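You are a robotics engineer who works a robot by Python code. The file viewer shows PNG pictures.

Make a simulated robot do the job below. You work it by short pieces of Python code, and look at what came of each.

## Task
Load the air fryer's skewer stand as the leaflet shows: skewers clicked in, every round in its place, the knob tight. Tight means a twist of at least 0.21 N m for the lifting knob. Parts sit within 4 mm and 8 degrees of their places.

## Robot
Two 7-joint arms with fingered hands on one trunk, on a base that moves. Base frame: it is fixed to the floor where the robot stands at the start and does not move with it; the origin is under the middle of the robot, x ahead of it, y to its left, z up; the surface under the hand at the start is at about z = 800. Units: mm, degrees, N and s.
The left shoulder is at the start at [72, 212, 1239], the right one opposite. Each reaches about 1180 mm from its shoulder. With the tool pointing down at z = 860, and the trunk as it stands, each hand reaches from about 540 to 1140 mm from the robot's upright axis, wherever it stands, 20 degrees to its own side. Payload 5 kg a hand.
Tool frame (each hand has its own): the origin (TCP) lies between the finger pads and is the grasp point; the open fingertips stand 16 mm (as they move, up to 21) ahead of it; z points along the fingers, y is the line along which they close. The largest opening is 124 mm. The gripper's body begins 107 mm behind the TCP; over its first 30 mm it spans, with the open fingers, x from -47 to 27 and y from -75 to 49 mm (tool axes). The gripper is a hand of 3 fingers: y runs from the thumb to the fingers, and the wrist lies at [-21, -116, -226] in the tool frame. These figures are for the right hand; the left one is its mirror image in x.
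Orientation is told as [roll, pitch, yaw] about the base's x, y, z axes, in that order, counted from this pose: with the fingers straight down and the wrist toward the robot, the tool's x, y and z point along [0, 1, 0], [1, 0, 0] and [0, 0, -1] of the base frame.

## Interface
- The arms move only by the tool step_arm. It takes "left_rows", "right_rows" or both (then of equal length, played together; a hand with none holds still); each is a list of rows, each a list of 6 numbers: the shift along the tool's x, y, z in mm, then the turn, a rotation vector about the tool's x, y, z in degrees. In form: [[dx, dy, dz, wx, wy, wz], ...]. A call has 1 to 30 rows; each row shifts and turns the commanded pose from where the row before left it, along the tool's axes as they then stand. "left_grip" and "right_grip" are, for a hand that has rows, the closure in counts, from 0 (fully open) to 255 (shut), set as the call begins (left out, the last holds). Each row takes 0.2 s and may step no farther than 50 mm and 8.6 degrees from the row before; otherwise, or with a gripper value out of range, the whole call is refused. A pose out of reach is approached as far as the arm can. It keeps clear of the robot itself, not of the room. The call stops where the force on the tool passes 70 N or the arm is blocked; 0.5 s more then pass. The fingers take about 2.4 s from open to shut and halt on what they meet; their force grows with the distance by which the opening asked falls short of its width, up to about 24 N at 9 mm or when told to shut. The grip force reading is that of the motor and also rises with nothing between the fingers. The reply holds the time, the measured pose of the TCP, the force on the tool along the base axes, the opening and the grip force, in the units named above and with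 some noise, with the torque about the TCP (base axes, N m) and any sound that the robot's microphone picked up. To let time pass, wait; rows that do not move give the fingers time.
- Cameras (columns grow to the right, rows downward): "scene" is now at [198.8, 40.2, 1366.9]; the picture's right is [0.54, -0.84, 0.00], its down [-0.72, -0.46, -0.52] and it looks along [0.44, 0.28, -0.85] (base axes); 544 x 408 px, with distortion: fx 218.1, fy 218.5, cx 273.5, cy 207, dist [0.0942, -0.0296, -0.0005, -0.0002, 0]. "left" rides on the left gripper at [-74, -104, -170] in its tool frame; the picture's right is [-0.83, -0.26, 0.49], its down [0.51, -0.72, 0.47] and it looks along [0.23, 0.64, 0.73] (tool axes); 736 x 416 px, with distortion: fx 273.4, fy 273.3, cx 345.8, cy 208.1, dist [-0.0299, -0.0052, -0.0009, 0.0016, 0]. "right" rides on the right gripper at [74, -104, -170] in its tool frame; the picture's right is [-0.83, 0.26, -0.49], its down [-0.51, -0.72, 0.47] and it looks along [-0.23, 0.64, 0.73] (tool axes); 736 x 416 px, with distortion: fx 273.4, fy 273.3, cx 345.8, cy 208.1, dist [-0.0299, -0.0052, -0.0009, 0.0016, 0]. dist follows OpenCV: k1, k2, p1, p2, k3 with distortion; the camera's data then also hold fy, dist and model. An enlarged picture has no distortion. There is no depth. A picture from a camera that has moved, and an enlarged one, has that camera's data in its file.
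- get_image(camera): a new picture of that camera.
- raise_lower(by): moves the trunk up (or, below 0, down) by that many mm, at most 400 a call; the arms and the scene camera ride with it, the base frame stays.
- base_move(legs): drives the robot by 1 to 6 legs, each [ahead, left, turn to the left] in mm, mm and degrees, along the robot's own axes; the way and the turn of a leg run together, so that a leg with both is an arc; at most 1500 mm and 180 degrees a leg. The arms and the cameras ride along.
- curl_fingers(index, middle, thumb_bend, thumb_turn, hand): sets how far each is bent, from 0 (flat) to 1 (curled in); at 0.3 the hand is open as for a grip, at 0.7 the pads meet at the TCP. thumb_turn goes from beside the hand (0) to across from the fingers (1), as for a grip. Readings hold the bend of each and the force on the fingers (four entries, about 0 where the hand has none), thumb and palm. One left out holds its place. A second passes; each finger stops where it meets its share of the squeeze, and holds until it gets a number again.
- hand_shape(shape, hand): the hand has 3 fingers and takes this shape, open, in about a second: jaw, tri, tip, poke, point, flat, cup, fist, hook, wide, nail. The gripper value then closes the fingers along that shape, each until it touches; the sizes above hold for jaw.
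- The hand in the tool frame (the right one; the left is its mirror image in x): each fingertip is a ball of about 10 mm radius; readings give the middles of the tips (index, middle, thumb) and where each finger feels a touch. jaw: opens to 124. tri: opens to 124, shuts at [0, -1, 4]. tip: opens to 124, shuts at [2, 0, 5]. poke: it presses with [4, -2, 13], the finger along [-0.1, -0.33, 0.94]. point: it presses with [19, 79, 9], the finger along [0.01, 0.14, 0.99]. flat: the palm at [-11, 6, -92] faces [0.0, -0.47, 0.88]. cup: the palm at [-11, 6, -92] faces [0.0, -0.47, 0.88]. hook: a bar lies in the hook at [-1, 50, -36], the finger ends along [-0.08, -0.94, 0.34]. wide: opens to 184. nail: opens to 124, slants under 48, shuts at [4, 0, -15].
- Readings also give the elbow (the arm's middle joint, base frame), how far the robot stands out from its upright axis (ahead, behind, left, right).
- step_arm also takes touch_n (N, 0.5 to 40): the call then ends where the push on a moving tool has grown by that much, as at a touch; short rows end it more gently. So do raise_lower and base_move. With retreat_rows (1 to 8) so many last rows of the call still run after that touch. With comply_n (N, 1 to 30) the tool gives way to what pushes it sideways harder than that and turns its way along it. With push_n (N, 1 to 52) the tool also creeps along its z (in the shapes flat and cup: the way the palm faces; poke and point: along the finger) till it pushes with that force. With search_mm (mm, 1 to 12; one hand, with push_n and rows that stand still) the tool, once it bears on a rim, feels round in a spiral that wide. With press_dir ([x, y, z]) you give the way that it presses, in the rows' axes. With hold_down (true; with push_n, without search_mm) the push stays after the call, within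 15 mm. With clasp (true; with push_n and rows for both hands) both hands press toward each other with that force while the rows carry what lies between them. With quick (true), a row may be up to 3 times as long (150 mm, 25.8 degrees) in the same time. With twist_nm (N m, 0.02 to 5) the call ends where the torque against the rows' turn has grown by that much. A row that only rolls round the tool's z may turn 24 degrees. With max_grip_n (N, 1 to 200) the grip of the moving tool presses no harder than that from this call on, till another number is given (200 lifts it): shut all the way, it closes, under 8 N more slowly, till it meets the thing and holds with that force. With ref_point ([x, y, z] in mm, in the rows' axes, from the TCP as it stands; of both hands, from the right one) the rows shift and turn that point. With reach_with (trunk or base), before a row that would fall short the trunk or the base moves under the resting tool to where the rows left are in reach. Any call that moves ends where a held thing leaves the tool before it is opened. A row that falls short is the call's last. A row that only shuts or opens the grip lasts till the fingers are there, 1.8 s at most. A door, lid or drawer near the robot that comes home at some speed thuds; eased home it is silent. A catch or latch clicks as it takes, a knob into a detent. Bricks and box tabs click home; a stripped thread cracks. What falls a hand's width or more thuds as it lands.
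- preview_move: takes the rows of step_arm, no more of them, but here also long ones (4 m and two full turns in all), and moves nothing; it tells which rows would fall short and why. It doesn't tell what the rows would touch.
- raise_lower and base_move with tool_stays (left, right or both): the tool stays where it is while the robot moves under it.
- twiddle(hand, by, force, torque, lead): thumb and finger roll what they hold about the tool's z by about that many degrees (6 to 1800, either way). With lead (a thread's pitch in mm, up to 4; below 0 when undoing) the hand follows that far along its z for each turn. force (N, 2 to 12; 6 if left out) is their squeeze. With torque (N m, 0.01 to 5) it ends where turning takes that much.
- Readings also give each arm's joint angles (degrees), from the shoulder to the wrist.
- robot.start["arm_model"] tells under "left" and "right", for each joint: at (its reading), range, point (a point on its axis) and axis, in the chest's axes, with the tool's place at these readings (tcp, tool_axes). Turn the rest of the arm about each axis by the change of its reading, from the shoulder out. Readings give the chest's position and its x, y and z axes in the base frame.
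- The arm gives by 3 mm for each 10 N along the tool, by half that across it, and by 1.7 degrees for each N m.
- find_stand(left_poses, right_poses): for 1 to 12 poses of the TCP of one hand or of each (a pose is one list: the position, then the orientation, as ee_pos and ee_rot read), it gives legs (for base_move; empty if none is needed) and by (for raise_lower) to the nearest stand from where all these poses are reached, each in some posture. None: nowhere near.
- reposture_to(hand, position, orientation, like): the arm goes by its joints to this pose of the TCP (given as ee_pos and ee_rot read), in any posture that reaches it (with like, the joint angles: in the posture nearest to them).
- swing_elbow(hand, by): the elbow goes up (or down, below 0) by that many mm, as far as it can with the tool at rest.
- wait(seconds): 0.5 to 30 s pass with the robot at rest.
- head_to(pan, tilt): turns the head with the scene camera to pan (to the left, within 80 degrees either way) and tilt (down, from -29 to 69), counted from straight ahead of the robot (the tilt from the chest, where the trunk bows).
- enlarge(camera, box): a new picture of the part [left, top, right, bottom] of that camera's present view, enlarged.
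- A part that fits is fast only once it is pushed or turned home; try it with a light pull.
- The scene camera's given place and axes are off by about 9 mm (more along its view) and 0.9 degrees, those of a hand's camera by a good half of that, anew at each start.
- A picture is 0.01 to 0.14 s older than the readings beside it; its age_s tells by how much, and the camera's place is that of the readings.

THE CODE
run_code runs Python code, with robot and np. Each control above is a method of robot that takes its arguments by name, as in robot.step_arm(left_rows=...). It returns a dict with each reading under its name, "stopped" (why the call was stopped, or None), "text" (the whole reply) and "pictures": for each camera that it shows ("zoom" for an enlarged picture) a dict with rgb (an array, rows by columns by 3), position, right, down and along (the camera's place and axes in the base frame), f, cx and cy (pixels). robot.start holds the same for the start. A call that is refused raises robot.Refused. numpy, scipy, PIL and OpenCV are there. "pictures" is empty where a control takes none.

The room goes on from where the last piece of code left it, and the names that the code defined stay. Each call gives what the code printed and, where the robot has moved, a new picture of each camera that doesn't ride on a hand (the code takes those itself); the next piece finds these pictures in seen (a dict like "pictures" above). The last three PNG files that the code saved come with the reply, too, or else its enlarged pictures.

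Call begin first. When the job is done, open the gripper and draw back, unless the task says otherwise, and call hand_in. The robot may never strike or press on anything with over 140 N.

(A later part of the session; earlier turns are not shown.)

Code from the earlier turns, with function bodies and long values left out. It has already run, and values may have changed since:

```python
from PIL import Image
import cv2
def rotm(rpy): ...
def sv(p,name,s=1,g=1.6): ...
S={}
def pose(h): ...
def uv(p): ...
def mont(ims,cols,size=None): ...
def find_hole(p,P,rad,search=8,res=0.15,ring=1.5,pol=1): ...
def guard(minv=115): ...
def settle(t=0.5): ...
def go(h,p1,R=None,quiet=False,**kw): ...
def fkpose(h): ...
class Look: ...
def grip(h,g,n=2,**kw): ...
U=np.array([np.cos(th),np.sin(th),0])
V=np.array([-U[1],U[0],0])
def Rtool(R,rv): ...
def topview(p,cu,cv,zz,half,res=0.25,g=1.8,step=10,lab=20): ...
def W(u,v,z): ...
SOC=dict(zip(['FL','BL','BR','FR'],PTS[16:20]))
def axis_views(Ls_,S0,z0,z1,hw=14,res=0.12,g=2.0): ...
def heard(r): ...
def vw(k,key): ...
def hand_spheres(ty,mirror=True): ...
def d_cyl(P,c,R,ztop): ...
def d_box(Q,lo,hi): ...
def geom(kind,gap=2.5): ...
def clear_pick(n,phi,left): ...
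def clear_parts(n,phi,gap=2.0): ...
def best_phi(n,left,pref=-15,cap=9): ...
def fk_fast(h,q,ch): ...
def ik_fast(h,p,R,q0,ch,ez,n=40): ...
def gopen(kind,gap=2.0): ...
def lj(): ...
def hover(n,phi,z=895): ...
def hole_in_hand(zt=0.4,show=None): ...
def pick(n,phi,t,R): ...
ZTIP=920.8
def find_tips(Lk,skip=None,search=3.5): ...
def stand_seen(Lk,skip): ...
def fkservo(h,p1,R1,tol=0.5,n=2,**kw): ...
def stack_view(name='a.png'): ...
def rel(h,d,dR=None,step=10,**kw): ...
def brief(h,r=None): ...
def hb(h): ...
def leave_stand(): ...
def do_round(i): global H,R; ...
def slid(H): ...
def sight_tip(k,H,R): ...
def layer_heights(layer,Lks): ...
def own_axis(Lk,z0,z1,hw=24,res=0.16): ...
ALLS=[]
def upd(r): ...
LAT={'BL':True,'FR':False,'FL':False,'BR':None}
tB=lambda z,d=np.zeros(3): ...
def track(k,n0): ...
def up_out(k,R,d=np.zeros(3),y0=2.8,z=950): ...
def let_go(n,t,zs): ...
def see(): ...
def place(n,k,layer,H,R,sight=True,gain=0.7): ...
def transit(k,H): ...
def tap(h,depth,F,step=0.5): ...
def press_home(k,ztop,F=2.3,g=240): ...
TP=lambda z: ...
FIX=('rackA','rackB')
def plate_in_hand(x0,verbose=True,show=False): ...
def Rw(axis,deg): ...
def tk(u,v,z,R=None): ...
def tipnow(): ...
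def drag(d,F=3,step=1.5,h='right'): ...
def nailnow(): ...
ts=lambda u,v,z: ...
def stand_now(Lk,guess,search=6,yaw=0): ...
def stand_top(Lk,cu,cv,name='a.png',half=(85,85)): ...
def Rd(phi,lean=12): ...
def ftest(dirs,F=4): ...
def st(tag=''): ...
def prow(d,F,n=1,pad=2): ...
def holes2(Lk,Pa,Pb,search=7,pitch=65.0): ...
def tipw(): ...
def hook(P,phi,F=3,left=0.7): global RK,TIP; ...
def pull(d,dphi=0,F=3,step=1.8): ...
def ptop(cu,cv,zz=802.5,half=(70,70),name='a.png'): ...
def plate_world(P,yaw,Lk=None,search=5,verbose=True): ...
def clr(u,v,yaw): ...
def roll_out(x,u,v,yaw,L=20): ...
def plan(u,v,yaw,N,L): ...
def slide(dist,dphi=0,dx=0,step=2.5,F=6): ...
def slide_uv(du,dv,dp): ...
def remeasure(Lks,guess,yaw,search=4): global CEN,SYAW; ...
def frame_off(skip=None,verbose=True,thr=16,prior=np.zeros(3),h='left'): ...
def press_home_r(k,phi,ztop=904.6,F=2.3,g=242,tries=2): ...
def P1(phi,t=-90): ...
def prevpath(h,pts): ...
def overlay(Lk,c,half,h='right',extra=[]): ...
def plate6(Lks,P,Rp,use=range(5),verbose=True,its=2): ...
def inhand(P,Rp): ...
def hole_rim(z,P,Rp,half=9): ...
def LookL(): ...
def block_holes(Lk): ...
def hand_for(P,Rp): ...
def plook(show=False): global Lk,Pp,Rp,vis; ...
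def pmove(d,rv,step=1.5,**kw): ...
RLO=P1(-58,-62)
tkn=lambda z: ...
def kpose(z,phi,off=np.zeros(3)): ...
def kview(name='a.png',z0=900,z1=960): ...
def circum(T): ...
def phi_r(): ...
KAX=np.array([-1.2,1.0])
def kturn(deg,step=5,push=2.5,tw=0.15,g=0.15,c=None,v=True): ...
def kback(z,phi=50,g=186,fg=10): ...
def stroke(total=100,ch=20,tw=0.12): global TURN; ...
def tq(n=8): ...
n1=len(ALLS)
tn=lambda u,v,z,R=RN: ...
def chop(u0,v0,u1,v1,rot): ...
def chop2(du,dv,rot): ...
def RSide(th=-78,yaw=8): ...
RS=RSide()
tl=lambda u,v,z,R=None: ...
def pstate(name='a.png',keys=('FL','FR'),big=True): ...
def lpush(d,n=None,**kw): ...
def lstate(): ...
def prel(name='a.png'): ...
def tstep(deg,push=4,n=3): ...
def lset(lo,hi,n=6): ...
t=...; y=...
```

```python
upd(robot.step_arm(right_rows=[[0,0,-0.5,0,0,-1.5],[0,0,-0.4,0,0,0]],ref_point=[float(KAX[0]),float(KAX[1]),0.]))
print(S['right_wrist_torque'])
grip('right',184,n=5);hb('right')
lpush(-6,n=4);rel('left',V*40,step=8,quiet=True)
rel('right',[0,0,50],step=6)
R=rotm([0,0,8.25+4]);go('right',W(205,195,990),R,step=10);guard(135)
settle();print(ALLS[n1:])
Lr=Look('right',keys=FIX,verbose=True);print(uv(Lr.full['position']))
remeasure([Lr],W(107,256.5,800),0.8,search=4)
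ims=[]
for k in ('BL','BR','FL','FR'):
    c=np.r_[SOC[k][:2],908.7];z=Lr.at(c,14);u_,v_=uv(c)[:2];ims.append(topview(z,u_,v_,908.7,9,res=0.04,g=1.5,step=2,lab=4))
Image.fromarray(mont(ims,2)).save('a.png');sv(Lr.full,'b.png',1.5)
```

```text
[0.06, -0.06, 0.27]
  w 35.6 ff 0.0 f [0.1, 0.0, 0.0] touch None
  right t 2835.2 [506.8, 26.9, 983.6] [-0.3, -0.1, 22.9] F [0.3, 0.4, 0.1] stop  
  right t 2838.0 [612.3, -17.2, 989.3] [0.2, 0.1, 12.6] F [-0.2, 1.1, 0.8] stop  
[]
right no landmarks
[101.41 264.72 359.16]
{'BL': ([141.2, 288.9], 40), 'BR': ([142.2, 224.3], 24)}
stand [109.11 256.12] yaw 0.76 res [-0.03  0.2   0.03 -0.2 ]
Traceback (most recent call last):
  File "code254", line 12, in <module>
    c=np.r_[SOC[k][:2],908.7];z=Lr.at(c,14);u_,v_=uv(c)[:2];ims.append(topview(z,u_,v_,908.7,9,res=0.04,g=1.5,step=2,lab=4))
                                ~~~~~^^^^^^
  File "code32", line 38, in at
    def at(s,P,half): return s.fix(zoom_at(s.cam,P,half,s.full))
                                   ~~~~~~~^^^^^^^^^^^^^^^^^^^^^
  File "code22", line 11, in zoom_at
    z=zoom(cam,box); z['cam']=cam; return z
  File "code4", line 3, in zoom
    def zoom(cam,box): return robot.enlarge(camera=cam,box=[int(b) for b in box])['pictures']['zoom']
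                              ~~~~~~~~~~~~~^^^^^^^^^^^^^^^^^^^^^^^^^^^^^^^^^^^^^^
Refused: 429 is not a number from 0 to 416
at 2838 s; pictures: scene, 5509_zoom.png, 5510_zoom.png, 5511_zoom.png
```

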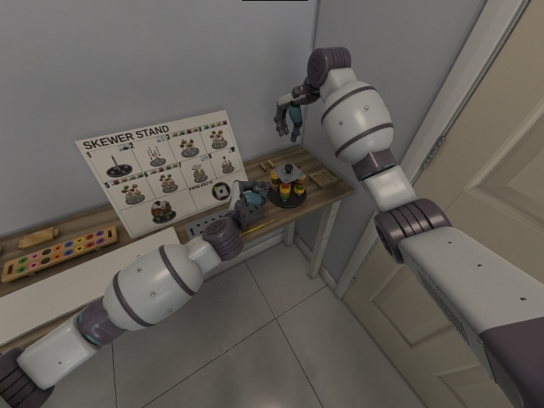

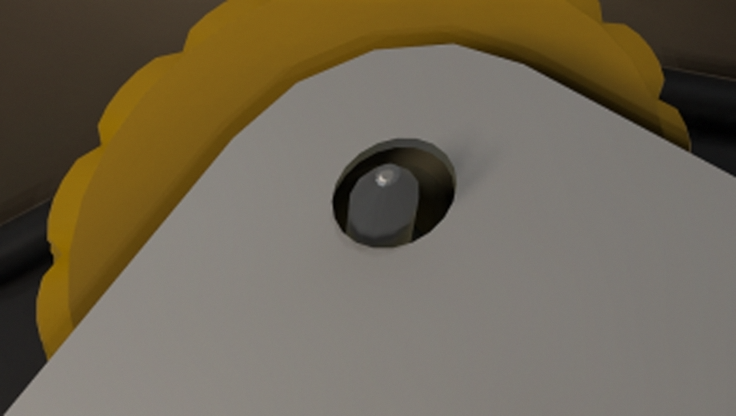

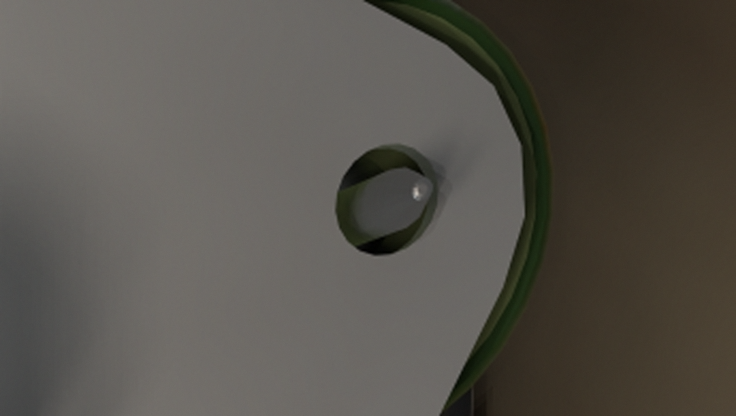

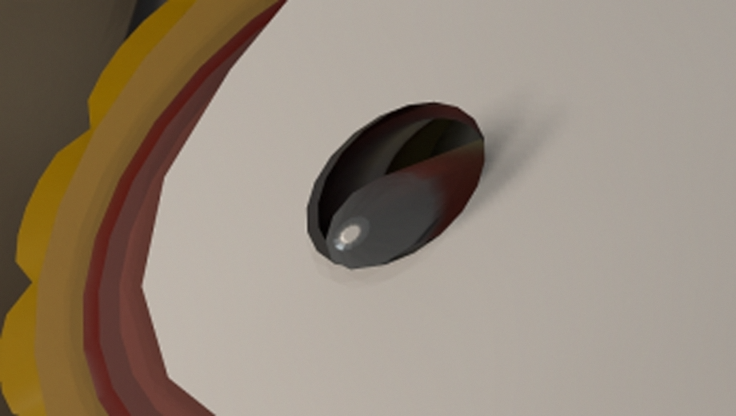

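```python
go('right',W(168,198,995),R,step=10);settle()
Lr=Look('right',keys=FIX,verbose=True);print(uv(Lr.full['position']))
remeasure([Lr],W(107.5,256.5,800),0.8,search=4)
ims=[];T=find_tips(Lr)
for k in ('BL','BR','FL','FR'):
    c=np.r_[SOC[k][:2],908.7];z=Lr.at(c,14);u_,v_=uv(c)[:2];ims.append(topview(z,u_,v_,908.7,9,res=0.04,g=1.5,step=2,lab=4))
    X,r_,q,w=find_hole(z,c,3.5,search=4,res=0.08,ring=1.3);print(k,'hole',uv(X)[:2],'r %.2f'%r_,'hole-tip',(uv(X)-uv(T[k][0]))[:2].round(2))
Image.fromarray(mont(ims,2)).save('a.png')
# left camera: side view
go('left',tl(80,430,975),RS,step=12,quiet=True)
go('left',W(40,420,960),P1(-55,-75),step=12,astep=5);settle()
Ll=Look('left',refine=False);print(uv(Ll.full['position']))
sv(Ll.at([np.r_[SOC[k][:2],zz] for k in SOC for zz in (800,935)],22),'b.png',1.8,1.6);print(ALLS[n1:])
```

```text
right t 2839.6 [575.7, -22.0, 994.9] [0.1, -0.3, 12.0] F [-0.6, -0.2, 0.0] stop  
right no landmarks
[ 62.8  265.98 363.73]
{'FL': ([73.7, 287.2], 41), 'BL': ([138.4, 288.1], 26), 'BR': ([139.5, 223.4], 22), 'FR': ([74.7, 222.4], 21)}
stand [106.59 255.3 ] yaw 0.78 res [-0.22  0.1   0.19  0.27  0.16 -0.13 -0.14 -0.21]
BL hole [140.31 288.22] r 3.57 hole-tip [1.89 0.11]
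BR hole [140.51 223.05] r 3.56 hole-tip [ 1.03 -0.39]
FL hole [ 75.13 287.98] r 3.56 hole-tip [1.39 0.78]
FR hole [ 75.35 222.83] r 3.56 hole-tip [0.63 0.38]
  left t 2846.4 [418.3, 179.5, 958.5] [0.4, -75.0, -46.9] F [0.0, 0.1, 0.4] stop  
[-129.69  537.81  109.39]
[]
at 2847 s; pictures: scene, a.png, b.png
```

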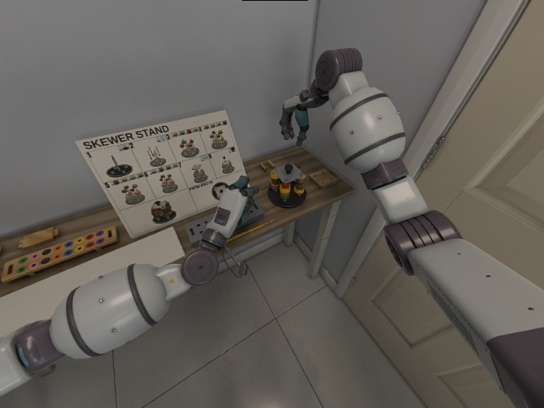

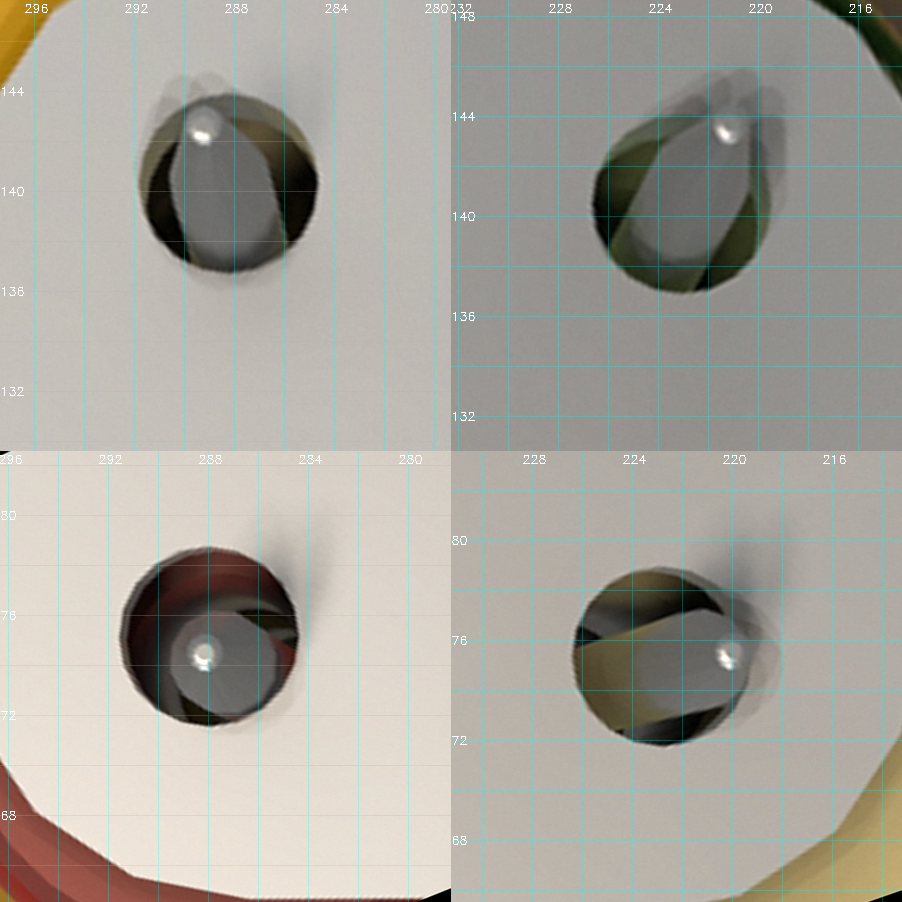

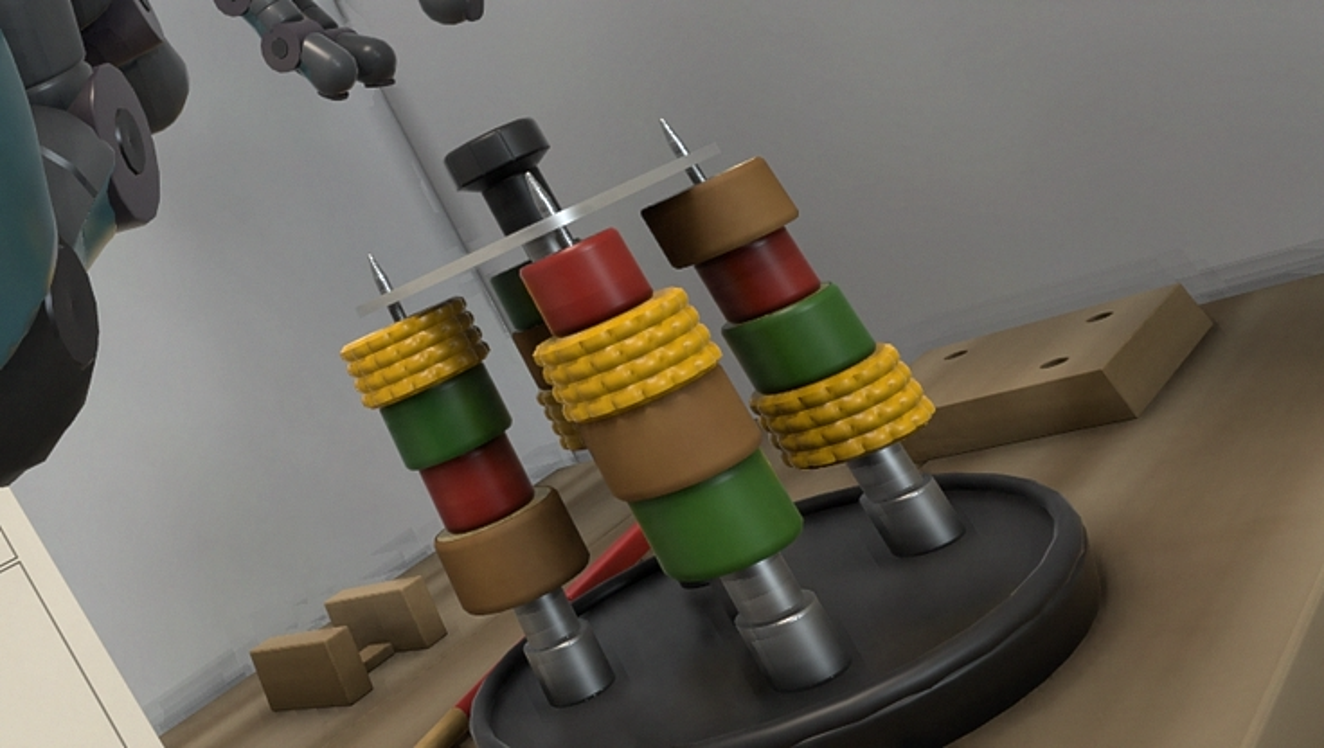

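```python
RT=RSide(-92,10);print('finger dir',uv(W(0,0,798.5)+RT@[0.1,-0.33,0.94]),S['left_fingertips'])
go('left',tl(70,420,990),RS,step=12,astep=5,quiet=True)
upd(robot.hand_shape(shape='poke',hand='left'));settle(1.0);print(S['left_fingertips']);TIPL=np.array(S['left_fingertips'][0])
# right camera to a place from where it sees FL and the finger
go('right',W(150,190,1010),rotm([0,0,8.25+15]),step=10,quiet=True);guard(135)
uF,vF=74.0,288.0
prevpath('left',[(tl(uF,360,960,RT),RT),(tl(uF,vF-2,945,RT),RT),(tl(uF,vF-2,928,RT),RT)])
go('left',tl(uF,370,962,RT),RT,step=10,astep=4,touch_n=4,quiet=True)
go('left',tl(uF,vF+22,945,RT),RT,step=6,touch_n=3,quiet=True)
go('left',tl(uF,vF+22,938,RT),RT,step=2,touch_n=3);settle();print(uv(S['left_elbow']),uv(fkpose('left')[0]+fkpose('left')[1]@TIPL))
Lr=Look('right',refine=False);T=find_tips(Lr);print({k:uv(T[k][0]) for k in T},uv(Lr.full['position']))
z=Lr.at([W(74,280,921),W(74,335,938)],22)
Image.fromarray(topview(z,76,308,938,32,res=0.08,g=1.4,step=5,lab=10)).save('a.png');sv(Lr.full,'b.png',1.5);print(ALLS[n1:])
```

```text
finger dir [-0.16 -0.99 -0.07] [[-5.2, 0.5, 3.9], [12.6, -4.7, -57.0], [-8.2, -4.6, -49.1]]
[[-5.2, 0.5, 3.9], [12.6, -4.7, -57.0], [-8.2, -4.6, -49.1]]
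7 every row is in reach
left fingertips at the last pose, as now bent (base frame): [[471.0, 51.0, 928.0], [448.0, 107.0, 908.0], [449.0, 100.0, 929.0]]
  left t 2861.1 [463.8, 80.6, 931.3] [-92.1, 0.2, 18.6] F [0.3, -0.4, -0.2] stop  
[-248.15  912.35    6.1 ] [ 72.59 311.68 137.67]
{'FL': array([ 74.22, 287.13, 122.3 ]), 'BL': array([139.06, 288.1 , 122.3 ]), 'BR': array([140.11, 223.27, 122.3 ]), 'FR': array([ 75.26, 222.21, 122.3 ])} [ 34.77 236.96 379.47]
[]
at 2862 s; pictures: scene, a.png, b.png
```

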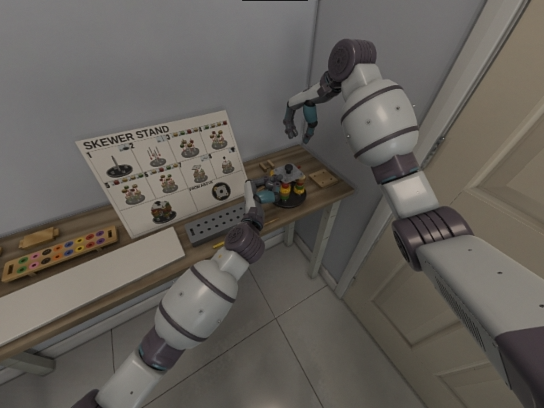

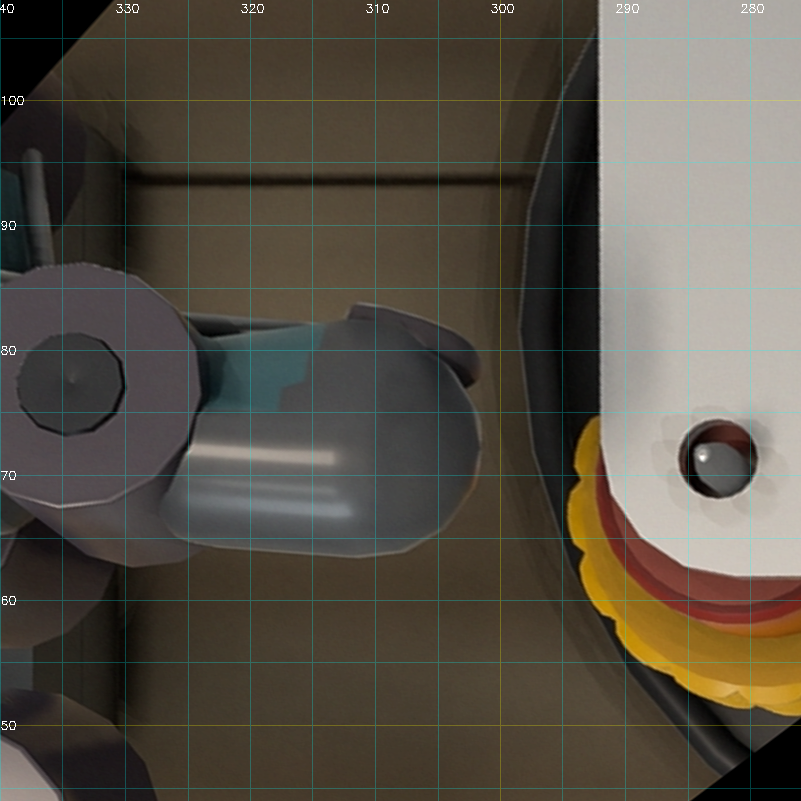

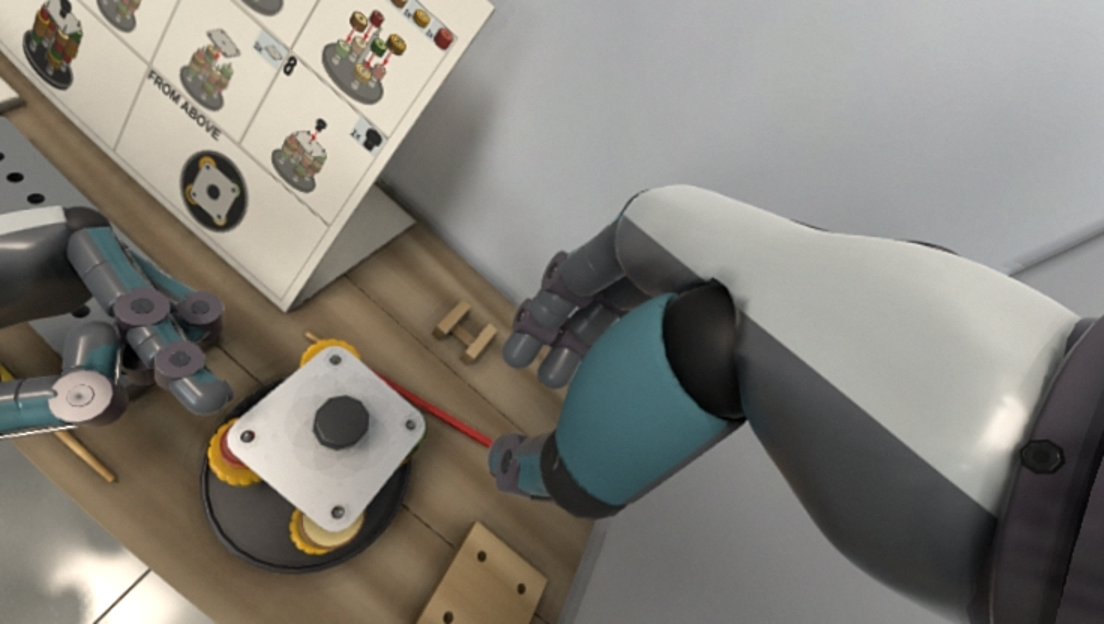

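```python
def ltip(): 
    pf,Rf=fkpose('left');return pf+Rf@TIPL
rel('left',0.8*U-24.5*V+[0,0,1.0],step=4,touch_n=2.5,quiet=True)
rel('left',[0,0,-2.5],step=0.7,touch_n=2.5,quiet=True);settle();print(uv(ltip()))
def lview(k,name='a.png'):
    Lr=Look('right',refine=False);T=find_tips(Lr,skip=k)
    off=np.mean([T[m][0]-np.r_[SOC[m][:2],ZTIP] for m in T if T[m][1]>14],0);tip=np.r_[SOC[k][:2],ZTIP]+off
    zt=ltip()[2];print('tip (cam frame)',uv(tip)[:2],'finger z',zt)
    z=Lr.at([np.r_[tip[:2],zt]],24);u_,v_=uv(tip)[:2]
    im=topview(z,u_,v_,zt,20,res=0.06,g=1.4,step=2,lab=4).copy();c=im.shape[0]//2
    cv2.circle(im,(c,c),int(9.5/0.06),(255,255,0),1);cv2.circle(im,(c,c),4,(255,0,0),-1)
    Image.fromarray(im).save(name)
lview('FL');print(ALLS[n1:])
```

```text
[ 74.88 286.03 137.69]
tip (cam frame) [ 74.09 287.2 ] finger z 936.1856463552731
[]
at 2865 s; pictures: scene, a.png
```

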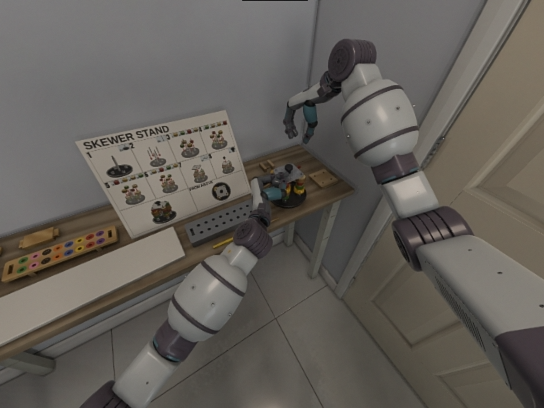

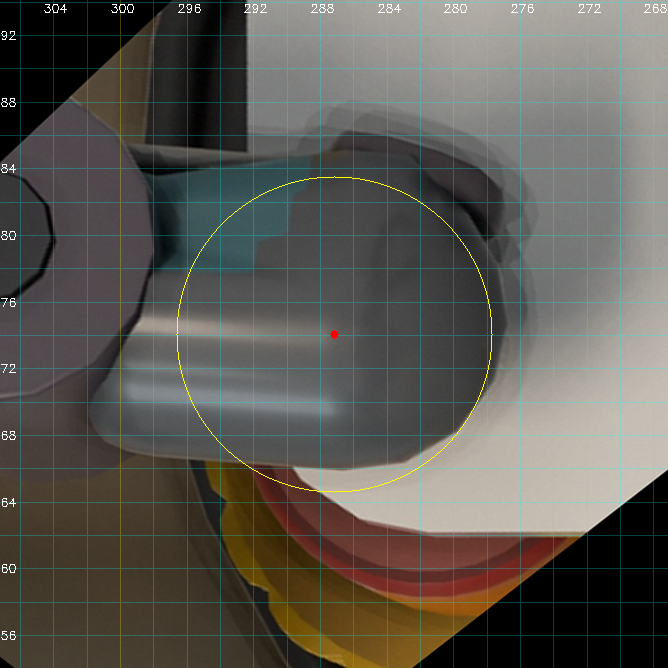

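```python
def ltap(depth,F,step=0.5):
    R=pose('left')[1];dn=[float(x) for x in R.T@np.array([0,0,-step])]+[0,0,0];up=[float(x) for x in R.T@np.array([0,0,2.0])]+[0,0,0]
    n=min(int(np.ceil(depth/step)),28)
    r=upd(robot.step_arm(left_rows=[dn]*n+[up]*2,touch_n=F,retreat_rows=2))
    print([l for l in r['text'].split('\n') if 'touch' in l and 'left_touch' not in l][:1],heard(r));settle(0.7);print(uv(ltip()),ALLS[n1:]);return r
r=ltap(9,2.3)
```

```text
['a touch in row 17; it went on from row 19'] []
[ 73.3  285.9  133.55] []
at 2871 s; pictures: scene
```

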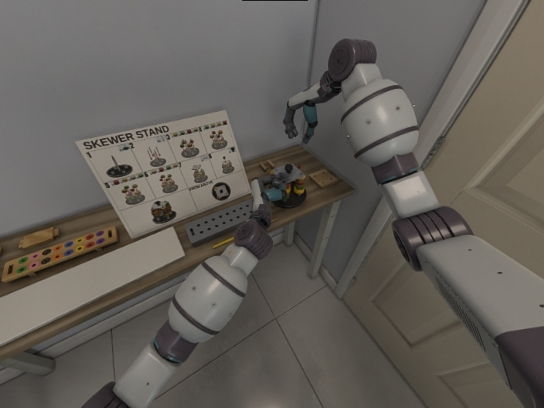

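```python
print(S['last'].get('left_touch'),S['left_mean force'])
r=ltap(8,4.5)
lview('FL')
```

```text
None [0.23, 0.02, 0.38]
['a touch in row 14; it went on from row 17'] ['heard: pop']
[ 74.4  285.94 133.45] [(2875.2, 'heard: pop', [470.5, 55.7, 926.9])]
tip (cam frame) [ 73.82 287.75] finger z 931.9494386109335
at 2876 s; pictures: scene, a.png
```

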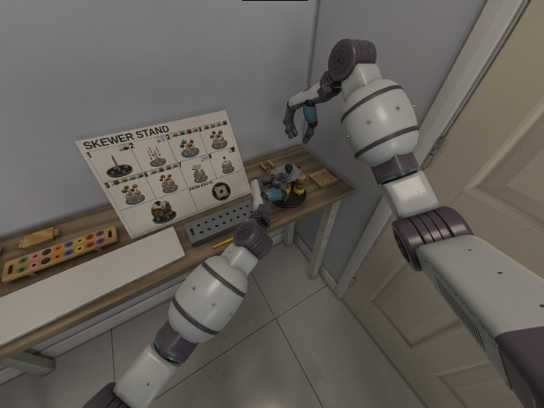

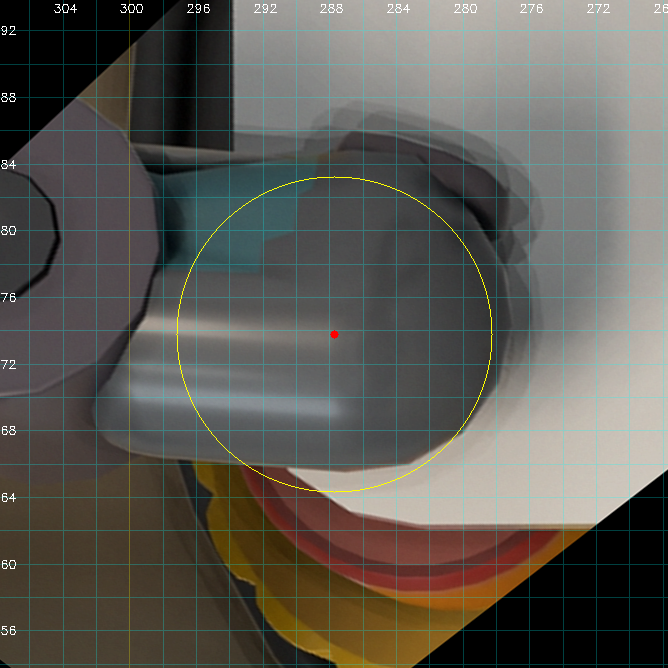

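```python
LAT['FL']=False;n2=len(ALLS)
r=ltap(8,2.3);track('FL',n2);print(LAT)
if not LAT['FL']:
    r=ltap(8,2.8);track('FL',n2);print(LAT)
```

```text
['a touch in row 10; it went on from row 17'] ['heard: snap']
[ 74.42 285.64 134.1 ] [(2875.2, 'heard: pop', [470.5, 55.7, 926.9]), (2879.4, 'heard: snap', [469.7, 54.5, 927.5])]
{'BL': True, 'FR': True, 'FL': True, 'BR': True}
at 2880 s; pictures: scene
```

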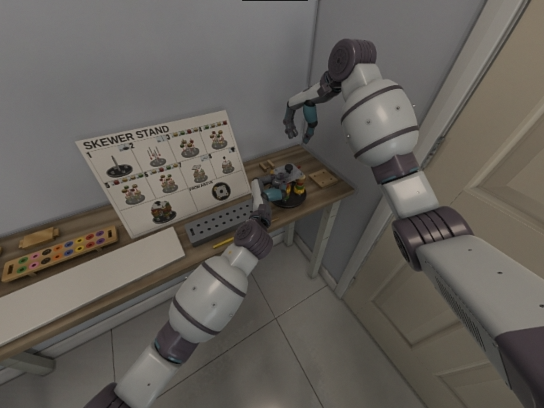

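```python
rel('left',[0,0,12],step=3,quiet=True);rel('left',V*25,step=6,quiet=True)
upd(robot.swing_elbow(hand='left',by=110));print(uv(S['left_elbow']),S['left_joint angles'])
def lover(k,R=None,z=943):
    R=RT if R is None else R;u_,v_=uv(np.r_[SOC[k][:2],0])[:2]
    r=go('left',tl(u_,v_+0.0,z+3,R),R,step=5,touch_n=2.5,quiet=True);assert not r['stopped'] and 'out of reach' not in r['text']
    rel('left',[0,0,z-5-ltip()[2]],step=1.5,touch_n=2.5,quiet=True);settle();print(uv(ltip()),uv(S['left_elbow']))
go('left',tl(139,312,946,RT),RT,step=8,touch_n=3)
lover('BL');lview('BL');print(ALLS[n2:])
```

```text
[-136.39  952.83   78.  ] [57.8, 29.3, -59.0, 107.7, -42.6, -43.6, 171.3]
  left t 2887.0 [530.1, 89.6, 940.8] [-92.1, 0.1, 18.0] F [1.0, -0.3, -0.1] stop  
[137.56 289.37 139.76] [-217.32  878.27   15.8 ]
tip (cam frame) [138.65 289.16] finger z 938.261491397072
[(2879.4, 'heard: snap', [469.7, 54.5, 927.5])]
at 2890 s; pictures: scene, a.png
```

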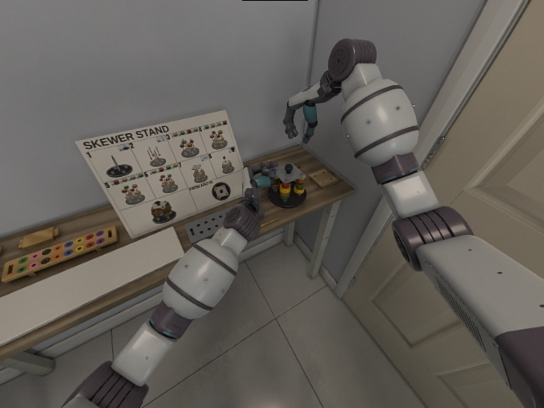

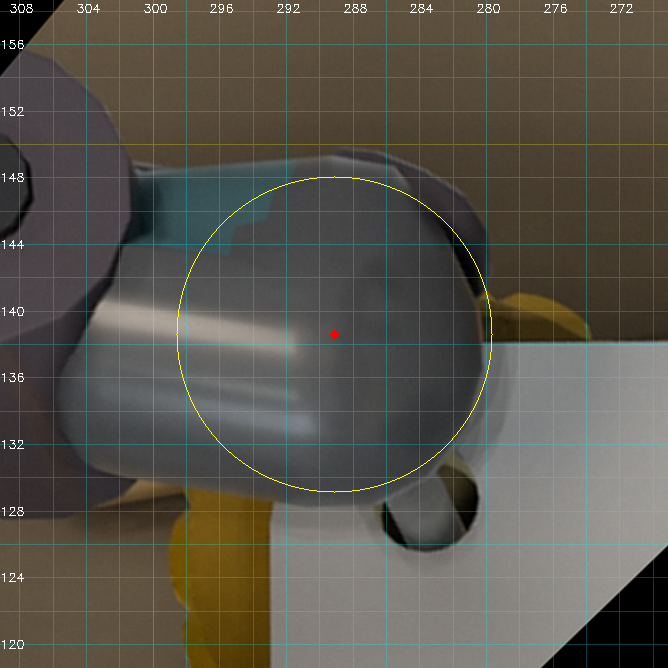

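```python
n2=len(ALLS)
rel('left',-1.3*V+0.3*U+[0,0,-3],step=1,touch_n=2.5,quiet=True);settle();print(uv(ltip()))
r=ltap(11,2.3);lview('BL')
```

```text
[137.4  286.92 135.43]
['a touch in row 16; it went on from row 23'] ['heard: snap']
[138.13 286.89 134.5 ] [(2875.2, 'heard: pop', [470.5, 55.7, 926.9]), (2879.4, 'heard: snap', [469.7, 54.5, 927.5]), (2896.5, 'heard: snap', [532.6, 66.0, 928.0])]
tip (cam frame) [138.59 289.16] finger z 933.0046006443174
at 2897 s; pictures: scene, a.png
```

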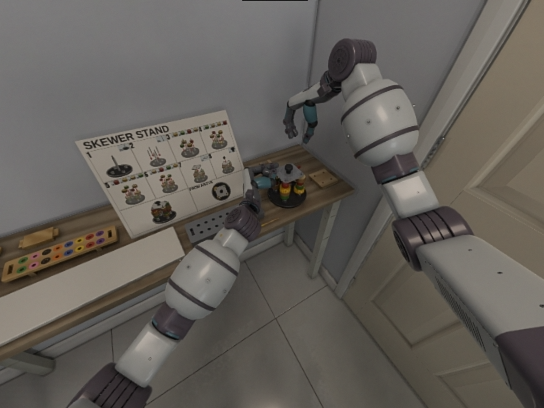

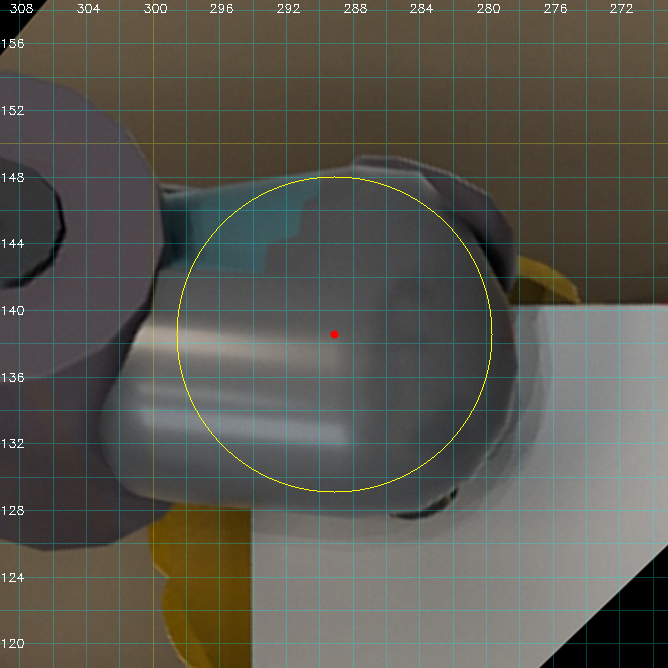

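```python
rel('left',[0,0,14],step=3,quiet=True);rel('left',V*30-U*25+[0,0,25],step=6,quiet=True)
print([(t,l) for t,l,p in ALLS])
RV=Rtool(RSide(-38,0),[-18,0,0]);dn=RV.T@np.array([0,0,-1.]);print('down in tool',dn.round(2))
for nm,q in (('wrist',[21,-116,-226]),('cam',[-74,-104,-170]),('mid',[12.6,-4.7,-57]),('knuckle',[15,38,-32]),('thumb',[-8,-40,-50])):
    print(nm,uv(W(75,222,931)+RV@(np.array(q)-TIPL)))
prevpath('left',[(tl(75,330,1000,RV),RV),(tl(75,222,960,RV),RV),(tl(75,222,931,RV),RV),(tl(140,223,960,RV),RV),(tl(140,223,931,RV),RV)])
```

```text
[(917.9, 'heard: pop'), (932.5, 'heard: snap'), (957.4, 'heard: snap'), (981.6, 'heard: snap'), (1006.4, 'heard: snap'), (1055.5, 'heard: pop'), (1090.3, 'heard: snap'), (1255.9, 'heard: pop'), (1278.3, 'heard: snap'), (1279.0, 'heard: pop'), (1299.8, 'heard: snap'), (1351.3, 'heard: pop'), (1378.4, 'heard: snap'), (1595.3, 'heard: pop'), (1614.2, 'heard: snap'), (1662.2, 'heard: pop'), (1684.2, 'heard: snap'), (1759.8, 'heard: thud'), (1894.7, 'heard: pop'), (2184.1, 'heard: snap'), (2601.8, 'heard: pop'), (2875.2, 'heard: pop'), (2879.4, 'heard: snap'), (2896.5, 'heard: snap')]
down in tool [ 0.62 -0.24  0.75]
wrist [-106.84  355.09  260.3 ]
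cam [-78.12 249.73 279.74]
mid [ 51.24 270.7  165.92]
knuckle [ 99.57 266.07 156.1 ]
thumb [ 19.83 243.65 164.76]
17 every row is in reach
left fingertips at the last pose, as now bent (base frame): [[546.0, 0.0, 932.0], [516.0, 45.0, 965.0], [520.0, 25.0, 973.0]]
at 2900 s; pictures: scene
```

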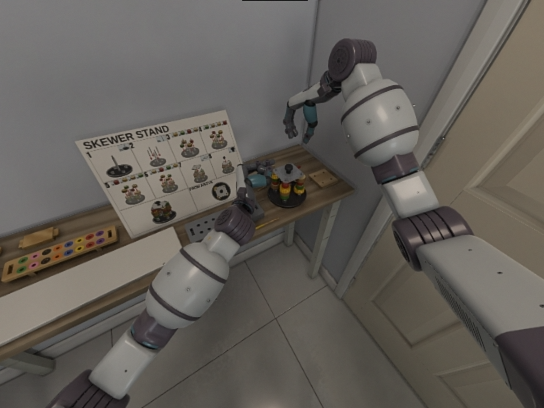

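```python
n3=len(ALLS)
go('left',tl(70,430,990),RS,step=12,astep=5,quiet=True)
go('left',W(55,440,985),RLO,step=12,astep=5)
go('right',W(150,150,1040),rotm([0,0,8.25+10]),step=12,quiet=True);guard(135)
upd(robot.hand_shape(shape='poke',hand='right'));settle(1.0);print(S['right_fingertips'],ALLS[n3:])
TIPR=np.array(S['right_fingertips'][0]);RP=P1(10,-25)
tr=lambda P,R=None:np.array(P)-(RP if R is None else R)@TIPR
def rtip():
    pf,Rf=fkpose('right');return pf+Rf@TIPR
prevpath('right',[(tr(np.r_[SOC['FR'][:2],975]),RP),(tr(np.r_[SOC['FR'][:2],929]),RP),(tr(np.r_[SOC['BR'][:2],975]),RP),(tr(np.r_[SOC['BR'][:2],929]),RP)])
go('right',tr(np.r_[SOC['FR'][:2],975]),RP,step=10,astep=4,touch_n=4,quiet=True);guard(135)
go('right',tr(np.r_[SOC['FR'][:2],950]),RP,step=4,touch_n=3,quiet=True)
go('right',tr(np.r_[SOC['FR'][:2],940]),RP,step=2,touch_n=3);settle();print(uv(rtip()),uv(S['right_elbow']))
def rview(k):
    Lr=Look('right',refine=False);Ll=Look('left',refine=False)
    ims,es=axis_views([Ll,Lr],SOC[k],905,960,hw=24,res=0.1,g=1.7)
    Image.fromarray(mont(ims,2)).save('a.png');sv(Lr.full,'b.png',1.3)
rview('FR');print(ALLS[n3:])
```

```text
left t 2907.1 [428.9, 204.1, 984.3] [0.6, -61.9, -50.4] F [-0.6, 0.4, -0.4] stop  
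[[4.6, 2.1, 4.3], [-12.7, -5.3, -56.9], [8.9, -4.2, -50.6]] []
12 every row is in reach
right fingertips at the last pose, as now bent (base frame): [[544.0, -1.0, 929.0], [519.0, -28.0, 981.0], [516.0, -6.0, 975.0]]
  right t 2919.7 [478.8, -15.5, 941.6] [0.2, -25.2, 18.3] F [-0.7, 0.1, 0.6] stop  
[ 76.24 222.92 141.08] [-486.88  224.79   61.7 ]
e1 [[-0.81 -0.59  0.  ]
 [-0.08 -1.    0.  ]]
[]
at 2920 s; pictures: scene, a.png, b.png
```

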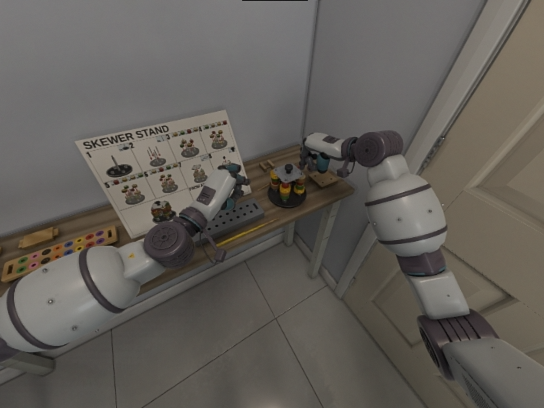

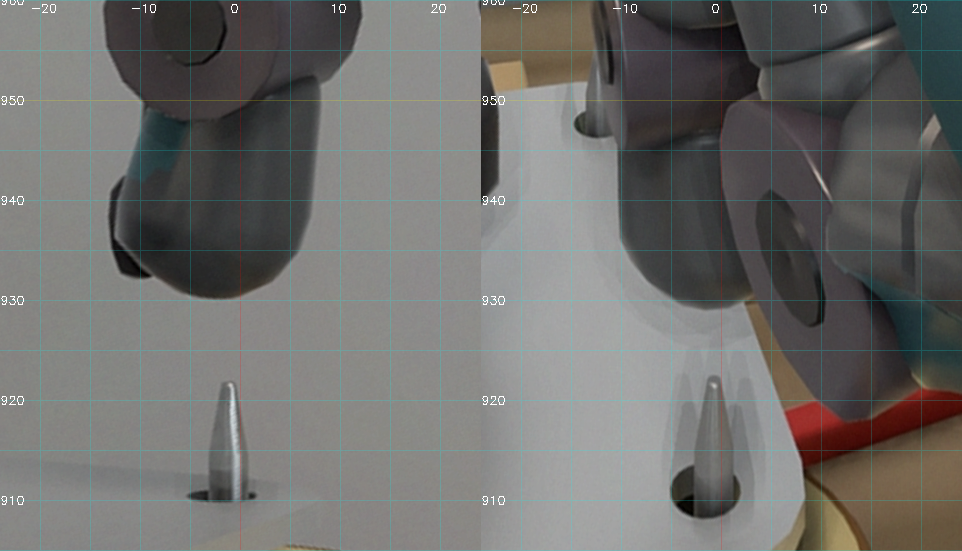

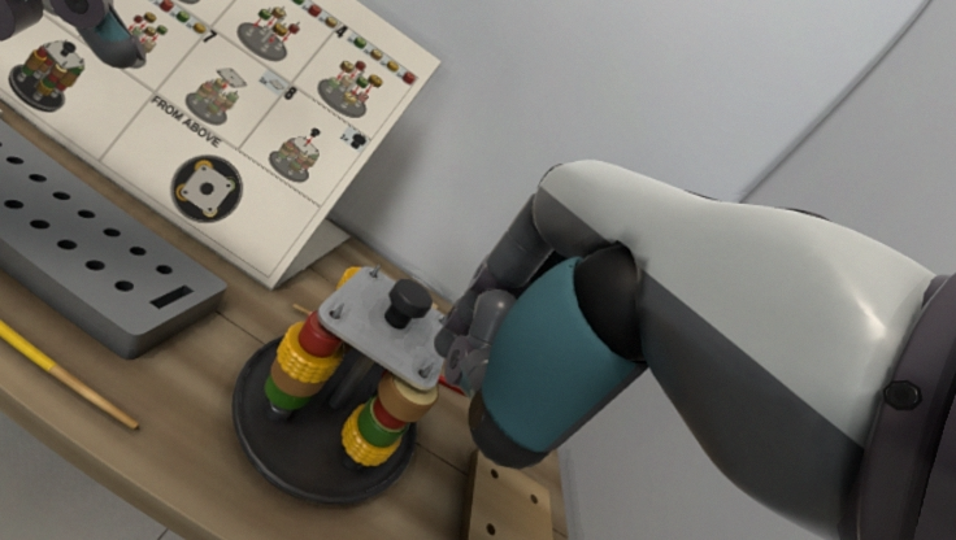

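```python
def rtap(depth,F,step=0.5):
    R=pose('right')[1];dn=[float(x) for x in R.T@np.array([0,0,-step])]+[0,0,0];up=[float(x) for x in R.T@np.array([0,0,2.0])]+[0,0,0]
    n=min(int(np.ceil(depth/step)),28)
    r=upd(robot.step_arm(right_rows=[dn]*n+[up]*2,touch_n=F,retreat_rows=2))
    print([l for l in r['text'].split('\n') if 'touch' in l and 'right_touch' not in l][:1],heard(r));settle(0.7);print(uv(rtip()),ALLS[n3:]);return r
rel('right',[-1.2,0,-4],step=1,touch_n=2.5,quiet=True);settle();print(uv(rtip()))
r=rtap(10,2.3)
rview('FR')
```

```text
[ 73.77 222.79 136.58]
['a touch in row 18; it went on from row 21'] ['heard: pop']
[ 74.46 222.93 134.58] [(2926.8, 'heard: pop', [429.2, 203.7, 984.2])]
e1 [[-0.81 -0.59  0.  ]
 [-0.08 -1.    0.  ]]
at 2928 s; pictures: scene, a.png, b.png
```

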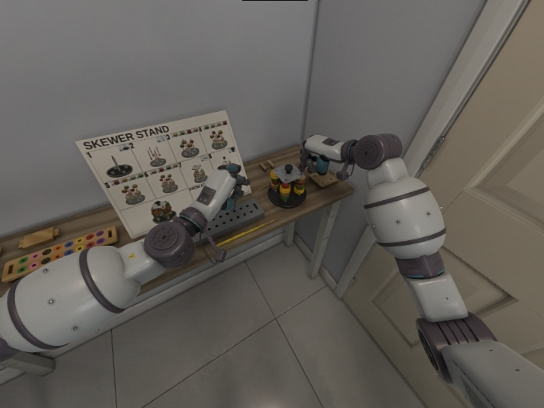

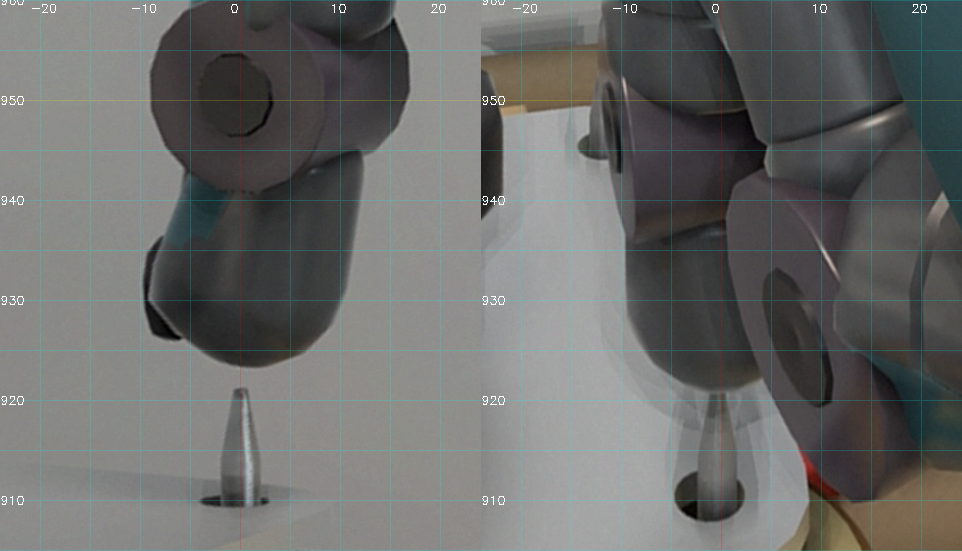

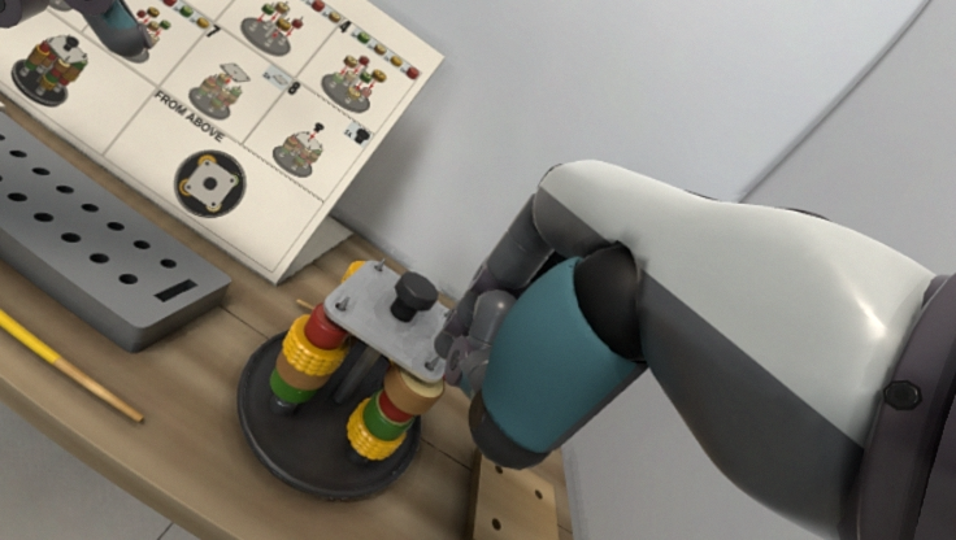

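```python
LAT['FR']=False
rel('right',[0,0,3],step=1.5,quiet=True);rel('right',[0.7,0.3,-2],step=0.7,quiet=True);settle();print(uv(rtip()))
n2=len(ALLS)
for j in range(2):
    r=rtap(9,2.0);track('FR',n2);print(LAT)
    if LAT['FR']: break
rview('FR')
```

```text
[ 75.48 222.65 134.75]
['a touch in row 13; it went on from row 19'] ['heard: snap']
[ 76.34 222.85 133.35] [(2926.8, 'heard: pop', [429.2, 203.7, 984.2]), (2933.8, 'heard: snap', [429.2, 203.7, 984.2])]
{'BL': True, 'FR': True, 'FL': True, 'BR': True}
e1 [[-0.81 -0.59  0.  ]
 [-0.08 -1.    0.  ]]
at 2935 s; pictures: scene, a.png, b.png
```

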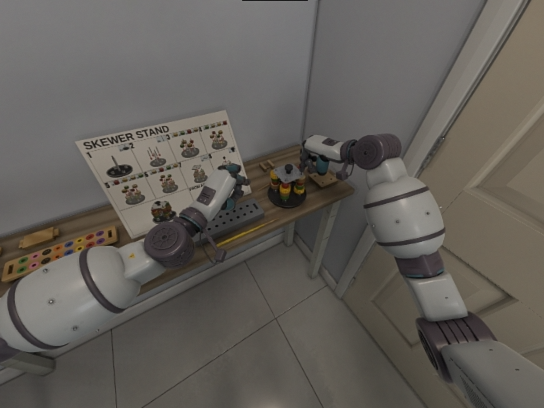

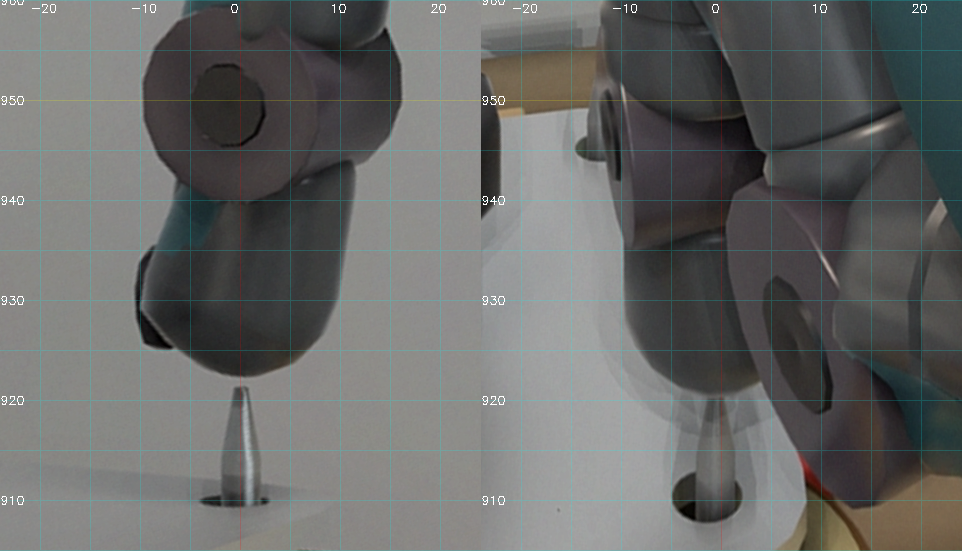

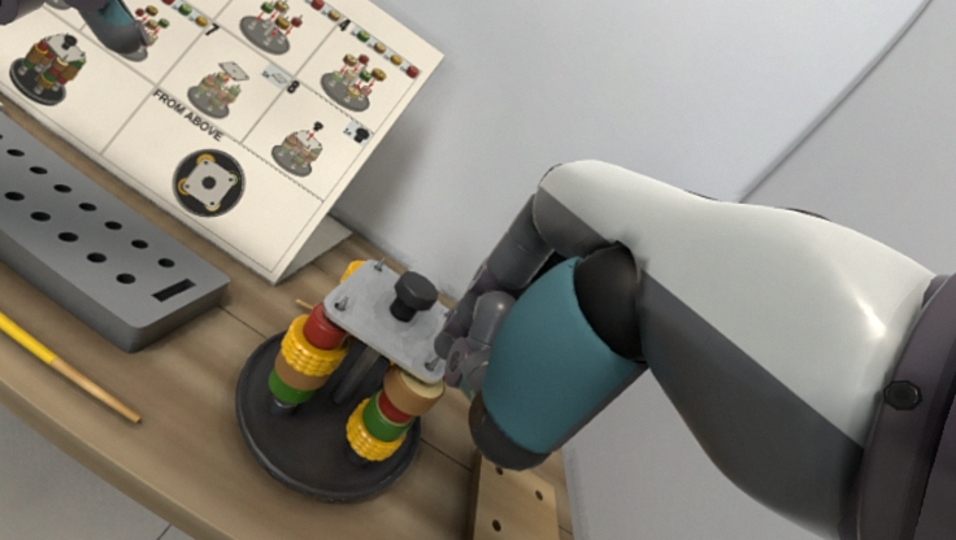

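```python
n3=len(ALLS)
rel('right',[0,0,25],step=4,quiet=True)
go('right',tr(np.r_[SOC['BR'][:2],957]),RP,step=6,touch_n=3,quiet=True);guard(135)
go('right',tr(np.r_[SOC['BR'][:2],947]),RP,step=2,touch_n=2.5,quiet=True)
go('right',tr(np.r_[SOC['BR'][:2],940]),RP,step=1.5,touch_n=2.5);settle();print(uv(rtip()))
rview('BR')
Ll=Look('left',refine=False);sv(Ll.at([W(107,230,945)],70),'c.png',1.5);print(ALLS[n3:])
```

```text
right t 2942.1 [543.2, -7.6, 944.7] [-0.1, -24.9, 18.5] F [-0.5, -0.4, 0.3] stop  
[139.49 222.32 142.84]
e1 [[-0.72 -0.69  0.  ]
 [-0.08 -1.    0.  ]]
[]
at 2943 s; pictures: scene, a.png, b.png, c.png
```

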